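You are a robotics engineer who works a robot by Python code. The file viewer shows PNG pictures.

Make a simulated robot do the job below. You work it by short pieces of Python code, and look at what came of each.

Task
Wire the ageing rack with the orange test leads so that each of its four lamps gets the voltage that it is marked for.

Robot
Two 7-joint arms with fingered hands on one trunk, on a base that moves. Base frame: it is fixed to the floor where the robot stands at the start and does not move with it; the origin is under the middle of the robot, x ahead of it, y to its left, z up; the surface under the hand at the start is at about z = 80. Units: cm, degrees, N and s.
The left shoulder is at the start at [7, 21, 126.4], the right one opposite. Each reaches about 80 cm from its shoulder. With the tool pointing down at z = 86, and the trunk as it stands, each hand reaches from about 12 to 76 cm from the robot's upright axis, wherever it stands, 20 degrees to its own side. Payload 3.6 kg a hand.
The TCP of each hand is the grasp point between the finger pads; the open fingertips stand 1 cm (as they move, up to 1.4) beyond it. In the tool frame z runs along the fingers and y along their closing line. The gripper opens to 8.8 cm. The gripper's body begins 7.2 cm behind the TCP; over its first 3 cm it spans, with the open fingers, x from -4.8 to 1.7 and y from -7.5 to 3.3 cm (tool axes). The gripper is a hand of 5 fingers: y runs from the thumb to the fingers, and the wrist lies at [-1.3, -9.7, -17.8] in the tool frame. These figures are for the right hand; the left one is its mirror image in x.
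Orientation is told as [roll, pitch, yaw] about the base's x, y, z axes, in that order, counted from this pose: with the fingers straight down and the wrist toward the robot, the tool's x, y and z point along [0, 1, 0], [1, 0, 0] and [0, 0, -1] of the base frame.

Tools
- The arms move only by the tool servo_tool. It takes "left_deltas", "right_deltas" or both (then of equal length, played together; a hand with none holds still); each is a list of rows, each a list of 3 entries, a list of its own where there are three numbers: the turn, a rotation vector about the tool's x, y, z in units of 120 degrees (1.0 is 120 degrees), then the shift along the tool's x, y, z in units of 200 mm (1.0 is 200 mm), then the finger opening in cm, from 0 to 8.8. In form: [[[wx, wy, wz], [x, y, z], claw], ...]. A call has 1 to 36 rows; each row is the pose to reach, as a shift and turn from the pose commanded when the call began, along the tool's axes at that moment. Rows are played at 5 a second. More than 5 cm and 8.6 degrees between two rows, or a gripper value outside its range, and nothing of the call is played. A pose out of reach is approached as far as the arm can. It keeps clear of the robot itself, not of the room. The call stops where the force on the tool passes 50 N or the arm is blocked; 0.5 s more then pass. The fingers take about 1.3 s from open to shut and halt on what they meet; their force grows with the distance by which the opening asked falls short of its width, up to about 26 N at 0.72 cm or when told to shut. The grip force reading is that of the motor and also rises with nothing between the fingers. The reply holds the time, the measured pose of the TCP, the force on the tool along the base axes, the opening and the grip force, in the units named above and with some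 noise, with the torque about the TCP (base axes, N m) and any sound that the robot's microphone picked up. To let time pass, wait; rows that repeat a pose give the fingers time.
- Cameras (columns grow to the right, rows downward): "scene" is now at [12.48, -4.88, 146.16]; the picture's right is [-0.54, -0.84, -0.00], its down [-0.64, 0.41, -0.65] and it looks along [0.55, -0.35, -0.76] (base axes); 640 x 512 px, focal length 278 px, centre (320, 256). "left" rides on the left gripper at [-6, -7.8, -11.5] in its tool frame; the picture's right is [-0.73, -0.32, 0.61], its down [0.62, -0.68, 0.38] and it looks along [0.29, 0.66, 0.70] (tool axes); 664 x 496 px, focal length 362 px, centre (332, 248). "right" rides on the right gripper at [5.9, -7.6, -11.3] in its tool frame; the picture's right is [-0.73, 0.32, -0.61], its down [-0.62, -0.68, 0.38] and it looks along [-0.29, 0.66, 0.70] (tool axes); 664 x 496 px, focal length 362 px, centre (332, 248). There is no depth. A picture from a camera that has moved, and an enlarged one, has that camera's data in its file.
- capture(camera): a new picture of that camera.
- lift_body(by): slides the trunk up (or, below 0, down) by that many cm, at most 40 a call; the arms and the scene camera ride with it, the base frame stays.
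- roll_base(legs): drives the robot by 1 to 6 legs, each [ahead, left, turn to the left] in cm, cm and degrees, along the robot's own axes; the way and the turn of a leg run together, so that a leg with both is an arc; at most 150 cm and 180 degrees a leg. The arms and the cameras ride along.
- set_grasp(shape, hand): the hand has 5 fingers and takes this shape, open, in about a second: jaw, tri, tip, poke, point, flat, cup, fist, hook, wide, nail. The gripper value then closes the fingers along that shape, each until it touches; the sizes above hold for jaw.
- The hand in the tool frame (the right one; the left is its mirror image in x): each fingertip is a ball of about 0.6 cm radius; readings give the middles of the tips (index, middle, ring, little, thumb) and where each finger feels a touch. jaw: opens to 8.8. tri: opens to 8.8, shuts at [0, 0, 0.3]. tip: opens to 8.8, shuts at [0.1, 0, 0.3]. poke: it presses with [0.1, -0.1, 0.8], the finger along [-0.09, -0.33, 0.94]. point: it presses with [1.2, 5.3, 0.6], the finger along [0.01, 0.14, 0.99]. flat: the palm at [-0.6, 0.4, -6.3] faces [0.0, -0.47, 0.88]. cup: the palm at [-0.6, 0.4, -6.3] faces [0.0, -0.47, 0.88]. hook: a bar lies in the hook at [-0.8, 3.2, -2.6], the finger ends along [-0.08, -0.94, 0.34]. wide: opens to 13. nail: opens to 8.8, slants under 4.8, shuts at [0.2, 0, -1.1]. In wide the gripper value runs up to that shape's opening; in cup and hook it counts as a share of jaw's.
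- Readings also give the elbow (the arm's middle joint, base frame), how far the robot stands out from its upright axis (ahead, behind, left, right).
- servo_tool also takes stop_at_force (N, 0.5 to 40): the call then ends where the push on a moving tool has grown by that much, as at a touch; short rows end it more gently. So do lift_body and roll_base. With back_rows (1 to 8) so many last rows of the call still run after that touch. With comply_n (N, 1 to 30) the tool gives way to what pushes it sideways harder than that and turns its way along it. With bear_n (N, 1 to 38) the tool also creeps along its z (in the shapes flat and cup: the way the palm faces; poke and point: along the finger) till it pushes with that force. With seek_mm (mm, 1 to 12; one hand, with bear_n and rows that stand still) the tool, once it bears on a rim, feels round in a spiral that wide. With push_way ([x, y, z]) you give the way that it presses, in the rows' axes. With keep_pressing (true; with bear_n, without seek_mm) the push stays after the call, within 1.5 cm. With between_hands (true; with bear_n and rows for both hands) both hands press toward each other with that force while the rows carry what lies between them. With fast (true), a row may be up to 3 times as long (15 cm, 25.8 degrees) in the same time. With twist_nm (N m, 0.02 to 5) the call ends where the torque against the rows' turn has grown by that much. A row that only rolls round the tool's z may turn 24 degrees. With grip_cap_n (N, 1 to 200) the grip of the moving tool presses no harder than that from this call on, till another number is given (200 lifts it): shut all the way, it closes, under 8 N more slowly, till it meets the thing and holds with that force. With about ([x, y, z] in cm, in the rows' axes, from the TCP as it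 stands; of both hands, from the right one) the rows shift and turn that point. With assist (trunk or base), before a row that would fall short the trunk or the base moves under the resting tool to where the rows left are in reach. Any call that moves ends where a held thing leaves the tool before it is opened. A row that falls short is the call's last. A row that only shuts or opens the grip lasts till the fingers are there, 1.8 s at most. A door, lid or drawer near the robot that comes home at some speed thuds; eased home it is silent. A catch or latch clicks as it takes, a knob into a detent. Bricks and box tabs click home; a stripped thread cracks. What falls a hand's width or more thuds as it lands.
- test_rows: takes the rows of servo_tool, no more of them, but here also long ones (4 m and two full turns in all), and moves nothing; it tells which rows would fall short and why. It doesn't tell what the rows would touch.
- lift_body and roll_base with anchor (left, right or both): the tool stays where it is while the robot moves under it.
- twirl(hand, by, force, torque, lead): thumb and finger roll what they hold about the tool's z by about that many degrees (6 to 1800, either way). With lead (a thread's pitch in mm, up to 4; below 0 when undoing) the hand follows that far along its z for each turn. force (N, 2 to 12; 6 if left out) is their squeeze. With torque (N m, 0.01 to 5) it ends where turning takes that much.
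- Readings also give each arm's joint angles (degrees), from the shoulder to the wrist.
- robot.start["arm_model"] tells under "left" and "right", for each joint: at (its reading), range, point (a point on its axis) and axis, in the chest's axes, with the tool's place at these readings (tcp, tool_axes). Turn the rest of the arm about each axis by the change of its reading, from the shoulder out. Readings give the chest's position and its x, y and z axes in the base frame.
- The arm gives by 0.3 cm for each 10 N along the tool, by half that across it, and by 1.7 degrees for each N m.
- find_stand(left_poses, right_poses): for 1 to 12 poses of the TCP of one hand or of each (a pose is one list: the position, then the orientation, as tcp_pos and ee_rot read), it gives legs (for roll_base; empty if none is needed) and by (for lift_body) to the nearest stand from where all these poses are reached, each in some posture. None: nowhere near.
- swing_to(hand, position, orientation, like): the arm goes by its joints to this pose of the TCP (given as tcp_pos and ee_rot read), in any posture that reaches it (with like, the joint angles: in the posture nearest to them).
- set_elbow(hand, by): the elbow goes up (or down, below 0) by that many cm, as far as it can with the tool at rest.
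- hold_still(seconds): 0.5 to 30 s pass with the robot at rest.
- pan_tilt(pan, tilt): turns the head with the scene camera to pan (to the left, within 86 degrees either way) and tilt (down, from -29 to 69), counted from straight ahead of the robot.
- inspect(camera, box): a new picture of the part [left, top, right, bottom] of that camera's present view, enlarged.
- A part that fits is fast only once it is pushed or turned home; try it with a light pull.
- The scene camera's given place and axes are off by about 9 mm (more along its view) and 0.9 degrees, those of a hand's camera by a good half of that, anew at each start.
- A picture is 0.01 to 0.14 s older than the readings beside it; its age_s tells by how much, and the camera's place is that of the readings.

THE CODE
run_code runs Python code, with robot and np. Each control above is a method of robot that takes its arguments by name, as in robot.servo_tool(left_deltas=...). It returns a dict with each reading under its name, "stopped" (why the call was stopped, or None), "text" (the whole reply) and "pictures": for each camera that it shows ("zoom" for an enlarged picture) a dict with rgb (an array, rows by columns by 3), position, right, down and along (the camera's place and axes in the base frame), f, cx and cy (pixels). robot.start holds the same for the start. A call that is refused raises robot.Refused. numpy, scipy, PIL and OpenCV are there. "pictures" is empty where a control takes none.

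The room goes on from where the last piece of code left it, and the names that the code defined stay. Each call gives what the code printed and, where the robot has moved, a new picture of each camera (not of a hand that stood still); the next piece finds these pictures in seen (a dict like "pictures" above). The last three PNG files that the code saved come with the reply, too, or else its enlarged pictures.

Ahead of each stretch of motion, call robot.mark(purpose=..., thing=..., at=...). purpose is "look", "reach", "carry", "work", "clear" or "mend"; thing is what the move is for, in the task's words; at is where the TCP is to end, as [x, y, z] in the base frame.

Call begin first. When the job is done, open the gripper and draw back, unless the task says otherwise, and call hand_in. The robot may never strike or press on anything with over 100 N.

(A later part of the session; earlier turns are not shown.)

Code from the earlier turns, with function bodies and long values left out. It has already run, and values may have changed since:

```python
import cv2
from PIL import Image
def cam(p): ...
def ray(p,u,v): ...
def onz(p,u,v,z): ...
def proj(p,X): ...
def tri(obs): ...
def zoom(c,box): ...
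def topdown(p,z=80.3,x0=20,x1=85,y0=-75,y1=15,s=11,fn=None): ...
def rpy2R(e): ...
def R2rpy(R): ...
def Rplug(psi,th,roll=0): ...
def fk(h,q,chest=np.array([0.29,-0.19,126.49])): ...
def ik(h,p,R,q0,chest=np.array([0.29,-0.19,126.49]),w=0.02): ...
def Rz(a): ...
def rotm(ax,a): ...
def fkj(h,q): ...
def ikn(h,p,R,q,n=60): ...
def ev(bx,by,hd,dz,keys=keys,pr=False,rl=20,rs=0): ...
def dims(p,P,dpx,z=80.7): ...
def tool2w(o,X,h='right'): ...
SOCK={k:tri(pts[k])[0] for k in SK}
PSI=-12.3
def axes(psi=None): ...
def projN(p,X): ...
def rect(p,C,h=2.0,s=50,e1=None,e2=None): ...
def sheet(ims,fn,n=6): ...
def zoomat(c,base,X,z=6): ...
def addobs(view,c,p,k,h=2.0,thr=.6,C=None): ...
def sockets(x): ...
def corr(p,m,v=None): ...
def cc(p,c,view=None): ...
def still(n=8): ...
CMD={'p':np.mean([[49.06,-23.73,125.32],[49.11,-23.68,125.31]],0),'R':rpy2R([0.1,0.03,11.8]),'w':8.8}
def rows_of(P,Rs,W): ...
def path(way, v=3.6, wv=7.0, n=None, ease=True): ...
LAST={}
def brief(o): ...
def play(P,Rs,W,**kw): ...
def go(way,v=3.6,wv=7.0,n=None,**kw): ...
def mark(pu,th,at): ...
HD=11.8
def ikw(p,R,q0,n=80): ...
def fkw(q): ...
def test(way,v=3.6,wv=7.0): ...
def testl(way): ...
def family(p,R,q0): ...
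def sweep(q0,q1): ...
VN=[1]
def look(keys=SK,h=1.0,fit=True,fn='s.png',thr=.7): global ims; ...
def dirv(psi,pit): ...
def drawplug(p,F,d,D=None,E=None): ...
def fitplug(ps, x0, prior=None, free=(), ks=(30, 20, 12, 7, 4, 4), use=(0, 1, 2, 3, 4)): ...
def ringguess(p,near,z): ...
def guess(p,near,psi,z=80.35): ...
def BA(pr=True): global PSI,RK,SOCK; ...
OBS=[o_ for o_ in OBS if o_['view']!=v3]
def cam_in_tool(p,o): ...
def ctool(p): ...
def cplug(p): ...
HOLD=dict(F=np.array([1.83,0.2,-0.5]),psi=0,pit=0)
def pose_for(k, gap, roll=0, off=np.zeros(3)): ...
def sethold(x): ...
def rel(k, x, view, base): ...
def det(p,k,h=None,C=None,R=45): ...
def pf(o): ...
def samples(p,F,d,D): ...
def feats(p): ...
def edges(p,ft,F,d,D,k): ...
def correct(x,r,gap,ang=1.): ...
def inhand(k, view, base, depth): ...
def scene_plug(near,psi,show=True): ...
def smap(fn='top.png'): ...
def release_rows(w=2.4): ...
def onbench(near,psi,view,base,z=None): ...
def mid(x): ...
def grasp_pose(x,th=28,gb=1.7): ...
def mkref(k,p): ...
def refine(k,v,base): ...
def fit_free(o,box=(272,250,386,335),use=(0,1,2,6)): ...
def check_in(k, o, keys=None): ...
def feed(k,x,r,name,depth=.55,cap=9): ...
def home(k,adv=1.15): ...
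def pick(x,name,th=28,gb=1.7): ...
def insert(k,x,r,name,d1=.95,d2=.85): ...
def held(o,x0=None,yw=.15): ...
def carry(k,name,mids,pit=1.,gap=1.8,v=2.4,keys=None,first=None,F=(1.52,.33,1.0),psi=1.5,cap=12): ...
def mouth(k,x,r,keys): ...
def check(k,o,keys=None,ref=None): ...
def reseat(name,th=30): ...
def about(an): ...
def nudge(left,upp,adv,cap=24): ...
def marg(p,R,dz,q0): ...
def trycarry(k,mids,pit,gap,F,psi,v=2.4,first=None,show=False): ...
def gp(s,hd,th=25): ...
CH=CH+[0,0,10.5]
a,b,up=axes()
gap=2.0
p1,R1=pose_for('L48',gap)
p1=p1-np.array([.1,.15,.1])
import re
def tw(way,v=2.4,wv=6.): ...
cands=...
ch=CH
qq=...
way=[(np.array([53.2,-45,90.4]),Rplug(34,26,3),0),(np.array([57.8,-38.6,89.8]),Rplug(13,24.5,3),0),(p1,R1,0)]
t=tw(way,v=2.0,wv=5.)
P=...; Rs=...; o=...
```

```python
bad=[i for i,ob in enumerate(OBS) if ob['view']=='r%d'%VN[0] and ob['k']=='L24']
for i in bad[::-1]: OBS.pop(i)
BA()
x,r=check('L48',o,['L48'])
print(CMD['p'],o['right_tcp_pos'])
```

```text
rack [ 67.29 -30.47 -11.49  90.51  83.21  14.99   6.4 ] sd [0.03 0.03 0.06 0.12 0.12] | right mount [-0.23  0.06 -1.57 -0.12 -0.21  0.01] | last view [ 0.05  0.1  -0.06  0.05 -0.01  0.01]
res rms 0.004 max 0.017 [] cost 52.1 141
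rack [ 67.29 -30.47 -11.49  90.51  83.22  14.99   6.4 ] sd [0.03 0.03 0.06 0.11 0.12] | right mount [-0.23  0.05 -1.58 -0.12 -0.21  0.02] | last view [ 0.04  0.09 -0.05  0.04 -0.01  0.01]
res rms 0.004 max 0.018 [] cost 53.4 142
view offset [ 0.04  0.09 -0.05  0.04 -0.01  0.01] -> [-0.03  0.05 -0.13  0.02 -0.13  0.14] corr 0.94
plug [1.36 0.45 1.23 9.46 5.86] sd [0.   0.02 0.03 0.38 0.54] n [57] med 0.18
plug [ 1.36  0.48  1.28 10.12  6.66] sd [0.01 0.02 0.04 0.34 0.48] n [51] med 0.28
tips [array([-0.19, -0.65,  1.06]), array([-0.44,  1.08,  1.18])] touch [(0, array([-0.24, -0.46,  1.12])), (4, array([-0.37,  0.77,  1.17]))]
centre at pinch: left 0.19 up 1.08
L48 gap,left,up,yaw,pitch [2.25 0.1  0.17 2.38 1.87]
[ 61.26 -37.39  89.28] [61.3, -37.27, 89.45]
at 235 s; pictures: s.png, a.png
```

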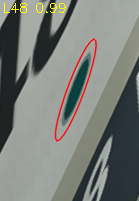

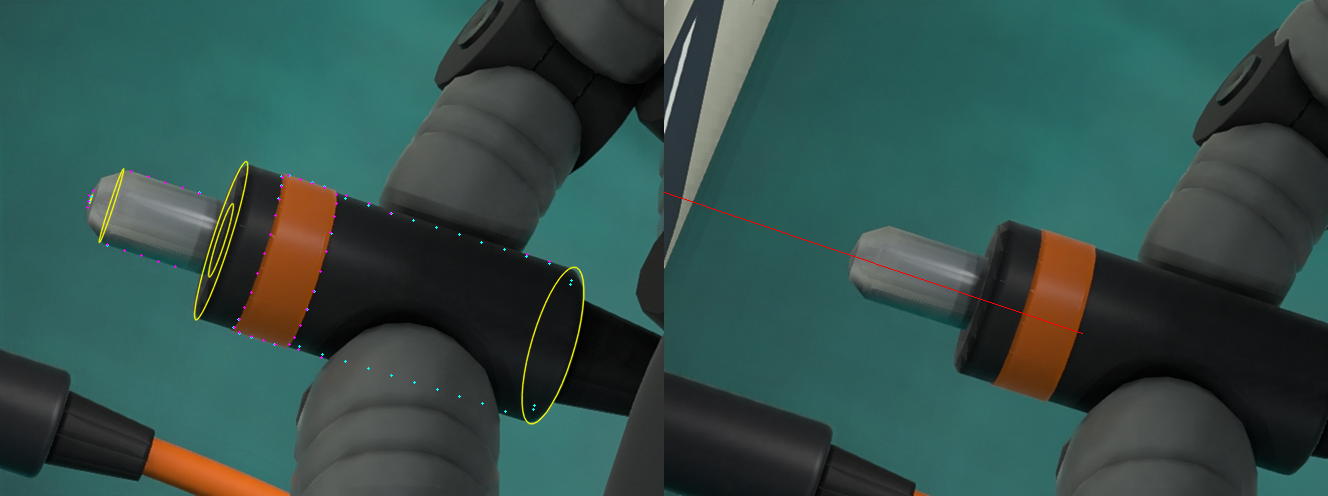

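```python
r2=r.copy();r2[1:3]=[.06,.1];r2[3]=0.5;r2[4]=.5
p1,R1=correct(x,r2,.28,1.)
mark('carry','loose plug of the 48 V lead',p1)
o=go([(p1,R1,0)],v=.8,grip_cap_n=14)
x,r=check('L48',o,['L48'])
```

```text
t 235.9 stop: None | tcp [63.19, -37.65, 89.28] [22.9, -1.1, -109.8] F [0.4, 1.1, 0.7] M [-0.03, 0.0, 0.01] w 0.61 g 6.2 q [85.1, 67.8, -124.2, 77.1, 51.9, -70.4, 159.7]
   >> right joints allow a turn about the tool's z of: [80.0, -110.0]
rack [ 67.29 -30.47 -11.49  90.53  83.23  14.99   6.4 ] sd [0.03 0.03 0.06 0.11 0.12] | right mount [-0.22  0.04 -1.59 -0.12 -0.21  0.02] | last view [ 0.04 -0.16  0.07 -0.06 -0.01  0.01]
res rms 0.004 max 0.017 [] cost 56.5 143
view offset [ 0.04 -0.16  0.07 -0.06 -0.01  0.01] -> [ 0.14 -0.24 -0.01  0.    0.43  0.01] corr 0.07
plug [1.36 0.45 1.25 9.46 6.02] sd [0.   0.02 0.03 0.38 0.54] n [57] med 0.15
plug [ 1.37  0.48  1.3  10.14  6.73] sd [0.01 0.02 0.04 0.33 0.48] n [49] med 0.27
tips [array([-0.19, -0.65,  1.06]), array([-0.44,  1.08,  1.18])] touch [(0, array([-0.27, -0.44,  1.11])), (4, array([-0.21,  0.84,  1.22]))]
centre at pinch: left 0.18 up 1.11
L48 gap,left,up,yaw,pitch [ 0.19 -0.25  0.14  1.76  0.84]
at 236 s; pictures: scene, right, s.png, a.png
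```

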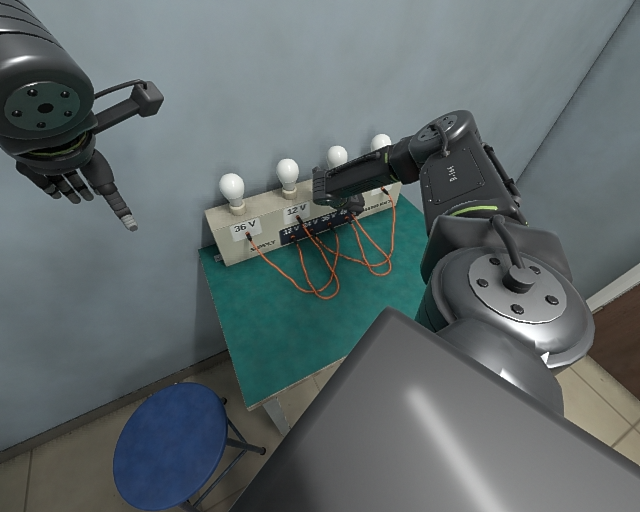

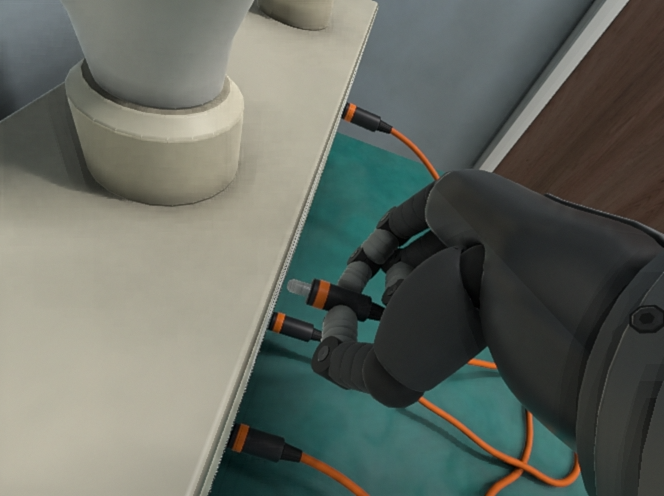

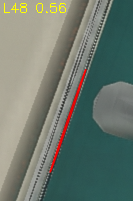

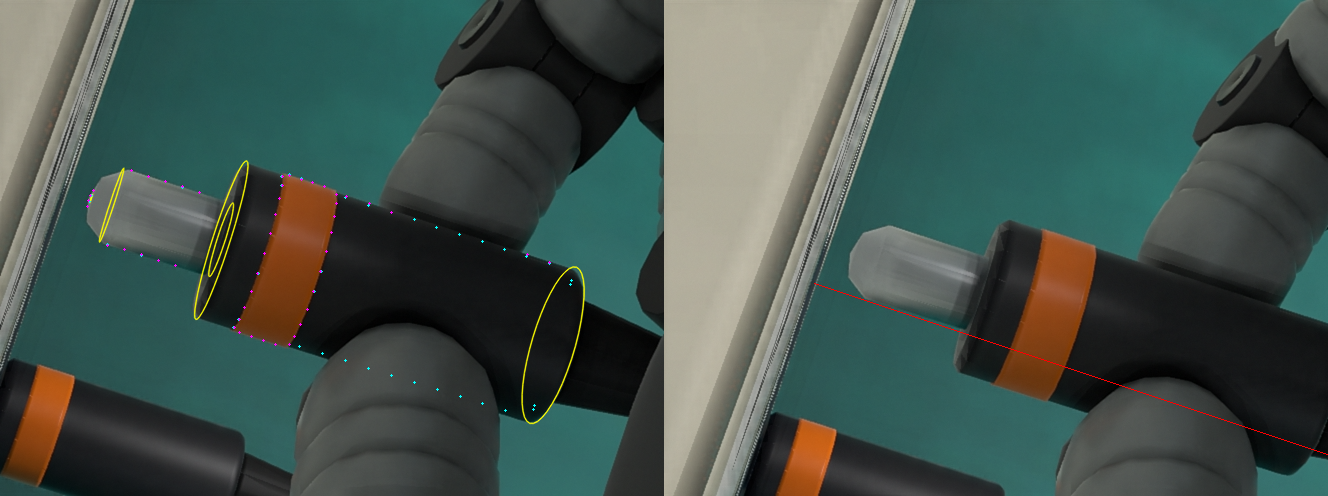

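```python
bad=[i for i,ob in enumerate(OBS) if ob['view']=='r%d'%VN[0]]
for i in bad[::-1]: OBS.pop(i)
BA()
print(CMD['p'],o['right_tcp_pos'])
base=robot.capture(camera='right')['pictures']['right']
r_a=rel('L48',x,None,base)
r_b=rel('L48',x,'r%d'%(VN[0]-1),base)
ims2=[]
for k in('S48','S36','L24'):
    p=cc(zoomat('right',cc(base,'right'),SOCK[k]-1.*a,6),'right')
    xs,im=fitplug([p],np.r_[SOCK[k]-.03*a,PSI,0],prior=lambda y:[(y[2]-SOCK[k][2])/.005,(y[3]-PSI)/1.,y[4]/1.],use=range(8),ks=(20,12,8,4,3));ims2.append(im[0])
    e=xs[:3]-SOCK[k];print(k,'along',e@a,'left',e@b)
sheet(ims2,'a.png')
```

```text
rack [ 67.29 -30.47 -11.49  90.51  83.22  14.99   6.4 ] sd [0.03 0.03 0.06 0.11 0.12] | right mount [-0.23  0.05 -1.58 -0.12 -0.21  0.02] | last view [ 0.04  0.09 -0.05  0.04 -0.01  0.01]
res rms 0.004 max 0.018 [] cost 53.4 142
[ 63.16 -37.82  89.2 ] [63.19, -37.65, 89.28]
L48 gap,left,up,yaw,pitch [ 0.28 -0.02  0.15  1.74  1.27]
L48 gap,left,up,yaw,pitch [0.26 0.09 0.1  1.76 1.28]
plug [ 65.23 -39.92  83.22 -11.44  -1.12] sd [0.01 0.01 0.01 0.41 0.69] n [45] med 0.35
S48 along -0.14310148436563375 left -0.07759888944800833
plug [ 66.53 -33.63  83.22 -12.08   0.56] sd [0.   0.   0.01 0.17 0.29] n [51] med 0.25
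S36 along -0.11911262516802153 left -0.048472989951193646
plug [ 62.65 -52.61  90.51 -12.75   2.31] sd [0.01 0.01 0.01 0.5  0.3 ] n [59] med 0.37
L24 along -0.1413767975677335 left -0.12925898615695894
at 236 s; pictures: a.png
```

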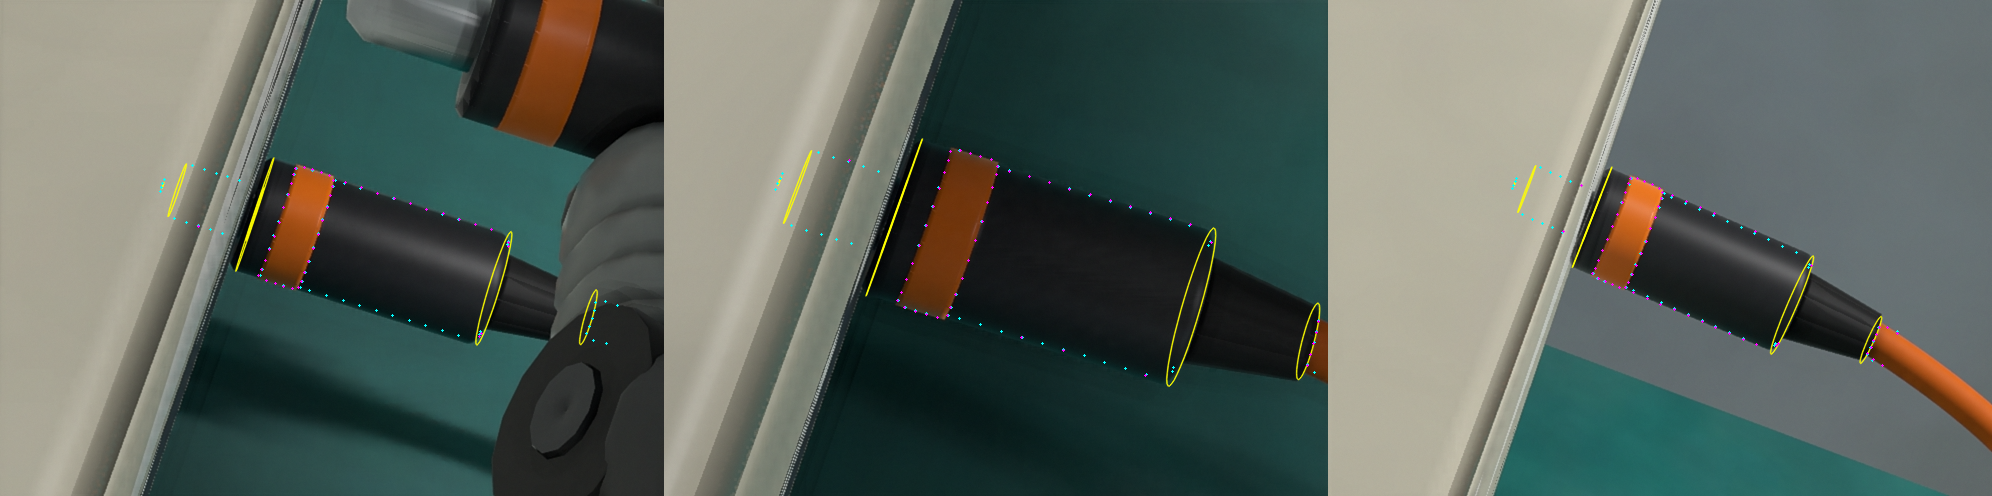

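```python
r=np.array([.27,.02,.08,0,0.5])
try:
    o,x2=insert('L48',x,r,'loose plug of the 48 V lead')
except Exception as e: print('exc',e)
print([l for l in LAST['o']['text'].split('\n') if 'heard' in l])
```

```text
t 237.6 stop: None | tcp [64.06, -37.86, 89.13] [23.0, -1.1, -109.9] F [-7.3, 2.2, -0.9] M [-0.03, -0.09, -0.01] w 0.56 g 16.3 q [83.9, 65.8, -123.6, 73.3, 53.3, -69.1, 158.3]
   >> right joints allow a turn about the tool's z of: [70.0, -110.0]
tips [array([-0.17, -0.75,  1.05]), array([-0.51,  1.06,  1.25])] touch [(0, array([-0.3 , -0.45,  1.07])), (4, array([-0.3 ,  0.73,  1.16]))]
t 238.9 stop: None | tcp [64.79, -37.9, 89.37] [23.1, -1.2, -110.0] F [-12.7, 3.9, -0.6] M [-0.03, -0.12, 0.04] w 0.51 g 22.9 q [83.3, 64.4, -123.1, 70.7, 54.3, -68.5, 157.1]
   >> right joints allow a turn about the tool's z of: [60.0, -110.0]
   >> heard: snap
plug [  0.6   -0.08   0.98 -18.8   -2.47] sd [0.03 0.03 0.06 1.81 2.6 ] n [15] med 1.14
plug [  0.67   0.03   0.97 -14.03   0.84] sd [0.01 0.06 0.1  0.94 2.07] n [10] med 0.28
tips [array([-0.29, -0.65,  1.06]), array([-0.61,  1.03,  1.1 ])] touch [(0, array([-0.23, -0.39,  1.14])), (4, array([-0.44,  0.63,  1.07]))]
force along, left, up -13.222325065011587 1.292331178594067 -0.6
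['heard: snap']
at 239 s; pictures: scene, right, b.png, a.png
```

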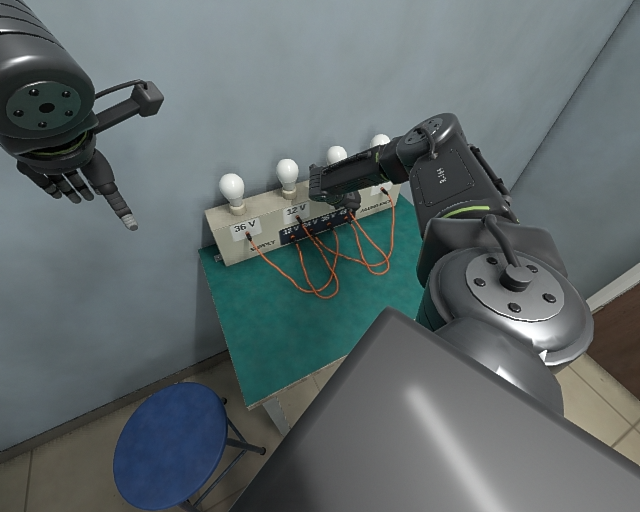

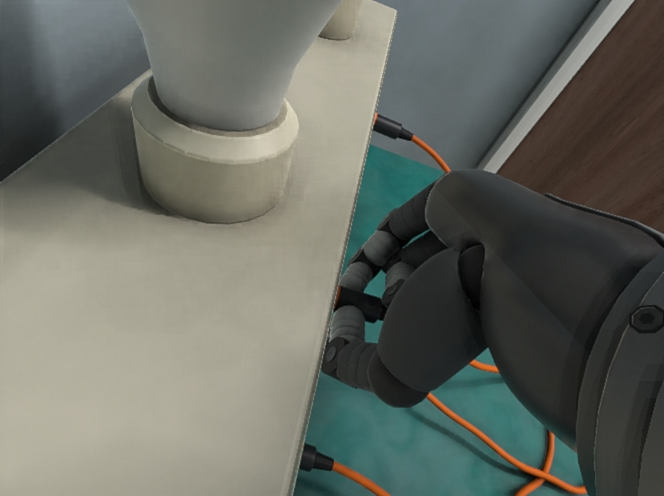

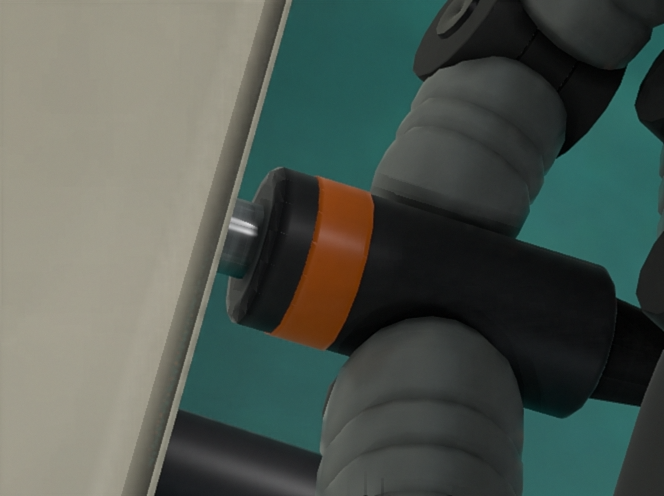

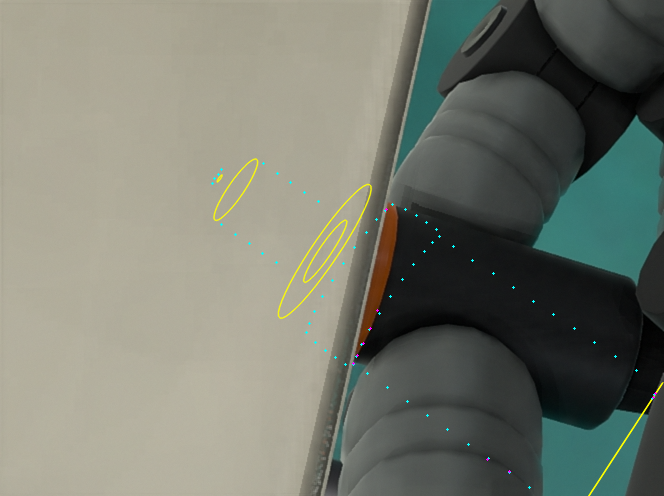

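```python
a,b,up=axes();p0=CMD['p'].copy();R=CMD['R']
pe=np.array([47,-49,106.])
mark('clear','seated plug of the 48 V lead',pe)
o=play([p0-.35*a,p0-.35*a,p0-.7*a+.9*up],[R]*3,[0,2.3,2.3],grip_cap_n=10);pf(o)
t=o.get('right_touch') or []
if not o['stopped'] and not any(t):
    p0=CMD['p'].copy()
    way=[(p0-2.2*a+2.7*up,Rplug(-16,25),2.6),(np.array([55,-41,99.]),Rplug(18,25),6.),(pe,Rplug(55,22),8.8)]
    r_=test(way)
    if 'every row' in r_['text']:
        o=go(way);print(o['right_elbow'])
```

```text
t 240.8 stop: None | tcp [64.45, -37.8, 90.11] [22.6, -1.0, -109.9] F [0.4, 0.1, -0.2] M [0.0, -0.01, 0.03] w 2.38 g 0.1 q [85.0, 66.4, -122.5, 73.7, 53.7, -70.6, 156.5]
   >> right joints allow a turn about the tool's z of: [70.0, -110.0]
tips [array([-0.34, -1.82,  1.07]), array([-0.45,  1.76,  1.02])] touch []
15 rows: every row is in reach
t 244.2 stop: None | tcp [47.01, -48.91, 106.24] [21.9, 0.2, -34.9] F [-0.1, 0.4, 0.8] M [0.0, 0.0, 0.05] w 8.15 g 0.0 q [94.6, 122.7, -97.4, 88.1, 100.7, -45.9, 14.0]
   >> right joints allow a turn about the tool's z of: [120.0, -60.0]
[8.75, -35.72, 124.6]
at 244 s; pictures: scene, right
```

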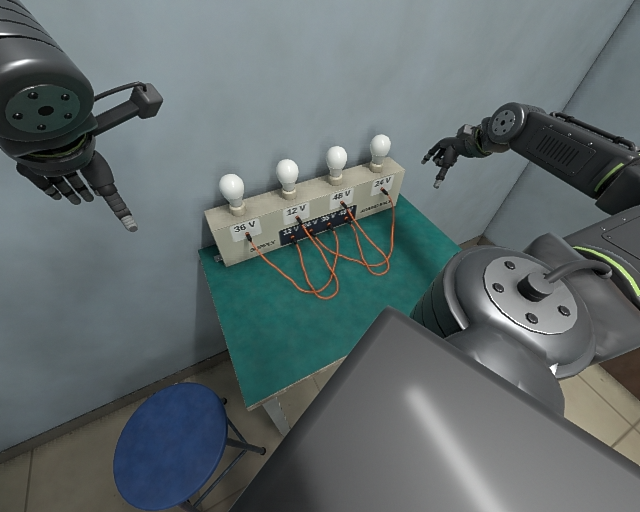

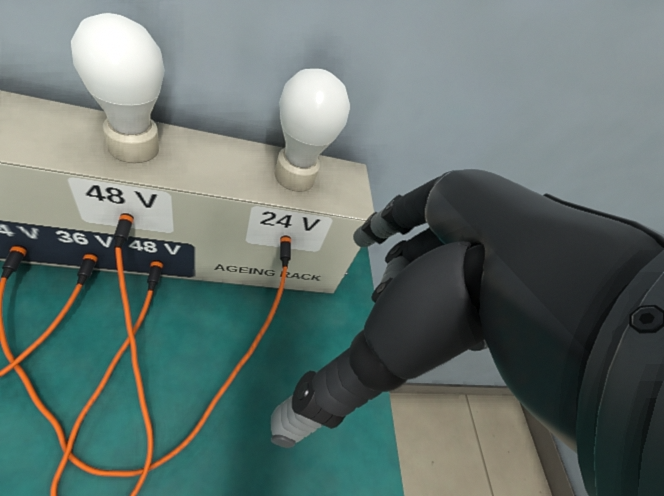

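```python
Image.fromarray(cv2.resize(zoom('scene',[215,160,415,320])['rgb'],None,fx=1.6,fy=1.6,interpolation=cv2.INTER_CUBIC)).save('top.png')
bs=cc(robot.capture(camera='scene')['pictures']['scene'],'scene');br=cc(robot.capture(camera='right')['pictures']['right'],'right')
ims2=[];ims3=[]
for k in SOCK:
    for cam,bc in(('scene',bs),('right',br)):
        uv=proj(bc,SOCK[k])
        if not(12<uv[0]<630 and 12<uv[1]<480): continue
        try:
            z=zoomat(cam,bc,SOCK[k]-1.*a,6);p=cc(z,cam)
            xs,im=fitplug([p],np.r_[SOCK[k]-.08*a,PSI,0],prior=lambda y:[(y[2]-SOCK[k][2])/.01,(y[3]-PSI)/1.,y[4]/1.],use=range(8),ks=(10,6,4,3))
            e=xs[:3]-SOCK[k];print('   ',k,cam,'along',round(e@a,2),'left',round(e@b,2))
            u=proj(p,SOCK[k]-1.*a).astype(int);h=70 if cam=='scene' else 140
            g=np.pad(z['rgb'],((h,h),(h,h),(0,0)))[u[1]:u[1]+2*h,u[0]:u[0]+2*h];g=cv2.resize(g,(320,320),interpolation=cv2.INTER_CUBIC)
            cv2.putText(g,k,(5,22),0,.8,(255,255,0),2);(ims2 if cam=='scene' else ims3).append(g)
        except Exception as e: print(k,cam,e)
sheet(ims2,'a.png',4);sheet(ims3,'b.png',4)
```

```text
plug [ 71.75  -8.44  90.51 -11.06   0.22] sd [0.02 0.02 0.01 0.66 0.6 ] n [62] med 0.11
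    L36 scene along -0.02 left -0.0
plug [ 68.75 -23.16  90.51  -9.75   6.08] sd [0.03 0.02 0.01 0.7  0.88] n [64] med 0.14
    L12 scene along -0.03 left -0.04
plug [ 65.77 -37.85  90.51  -9.44   4.7 ] sd [0.03 0.03 0.01 0.83 0.95] n [66] med 0.16
    L48 scene along -0.02 left -0.03
plug [ 65.93 -37.89  90.51 -11.     4.45] sd [0.01 0.01 0.01 0.35 0.56] n [56] med 0.49
    L48 right along 0.15 left -0.05
plug [ 62.75 -52.47  90.51 -10.72   2.82] sd [0.03 0.03 0.01 0.87 0.96] n [63] med 0.16
    L24 scene along -0.07 left 0.03
plug [ 62.9  -52.6   90.51 -10.91   3.41] sd [0.01 0.01 0.01 0.31 0.39] n [61] med 0.19
    L24 right along 0.1 left -0.07
plug [ 69.14 -21.06  83.22 -11.49   3.34] sd [0.03 0.03 0.01 0.62 0.97] n [48] med 0.21
    S12 scene along -0.06 left -0.01
plug [ 67.86 -27.33  83.22 -11.11   2.22] sd [0.03 0.03 0.01 0.71 0.98] n [54] med 0.35
    S24 scene along -0.07 left -0.01
plug [ 68.06 -27.37  83.22 -10.91   3.1 ] sd [0.02 0.01 0.01 0.26 0.58] n [59] med 0.19
    S24 right along 0.13 left -0.01
plug [ 66.61 -33.59  83.22 -11.95   2.64] sd [0.03 0.03 0.01 0.73 1.04] n [51] med 0.28
    S36 scene along -0.05 left 0.01
plug [ 66.77 -33.65  83.22 -12.19   2.6 ] sd [0.01 0.01 0.01 0.25 0.5 ] n [59] med 0.21
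    S36 right along 0.12 left -0.02
plug [ 65.34 -39.9   83.22 -11.23   2.89] sd [0.03 0.03 0.01 0.73 1.1 ] n [58] med 0.36
    S48 scene along -0.04 left -0.03
plug [ 65.49 -39.94  83.22 -10.6    2.4 ] sd [0.01 0.01 0.01 0.27 0.48] n [51] med 0.28
    S48 right along 0.12 left -0.04
at 258 s; pictures: top.png, a.png, b.png
```

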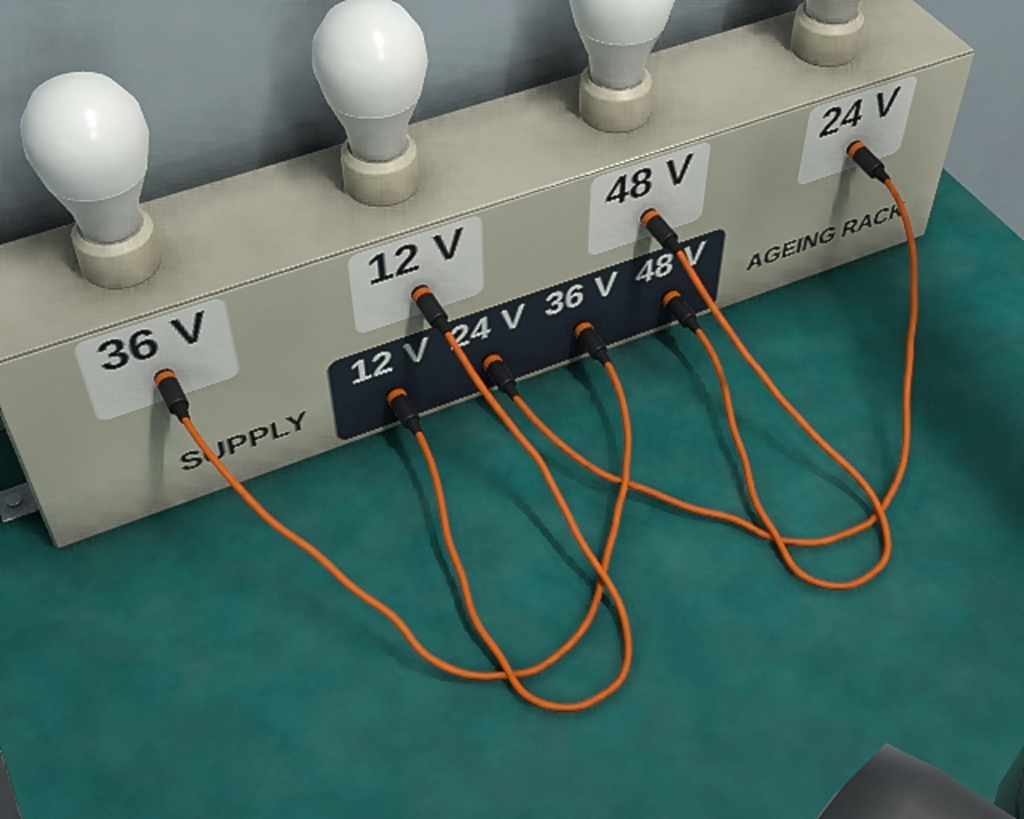

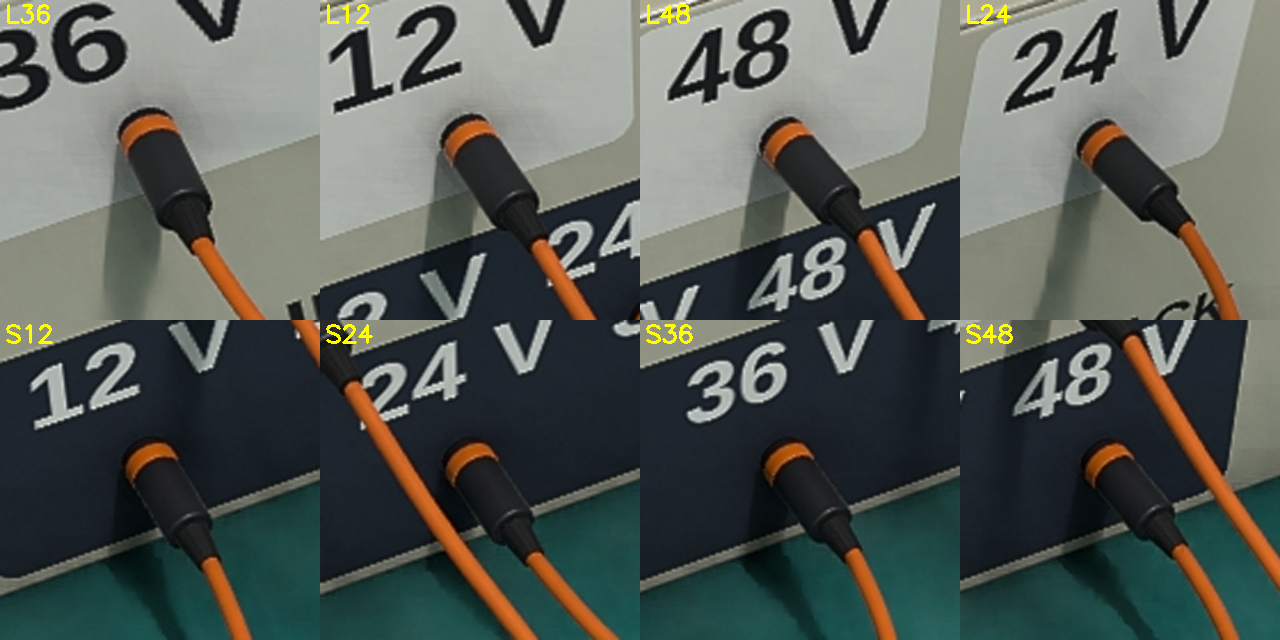

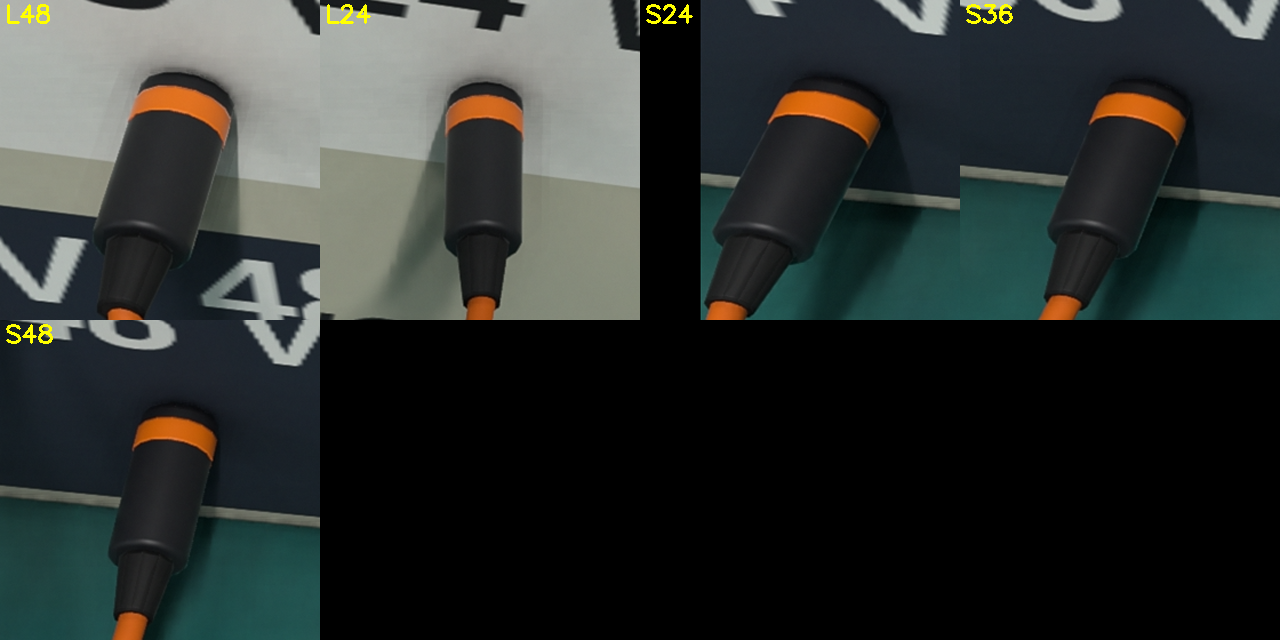

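Request:
hand_in()

```text
Handed in.
```

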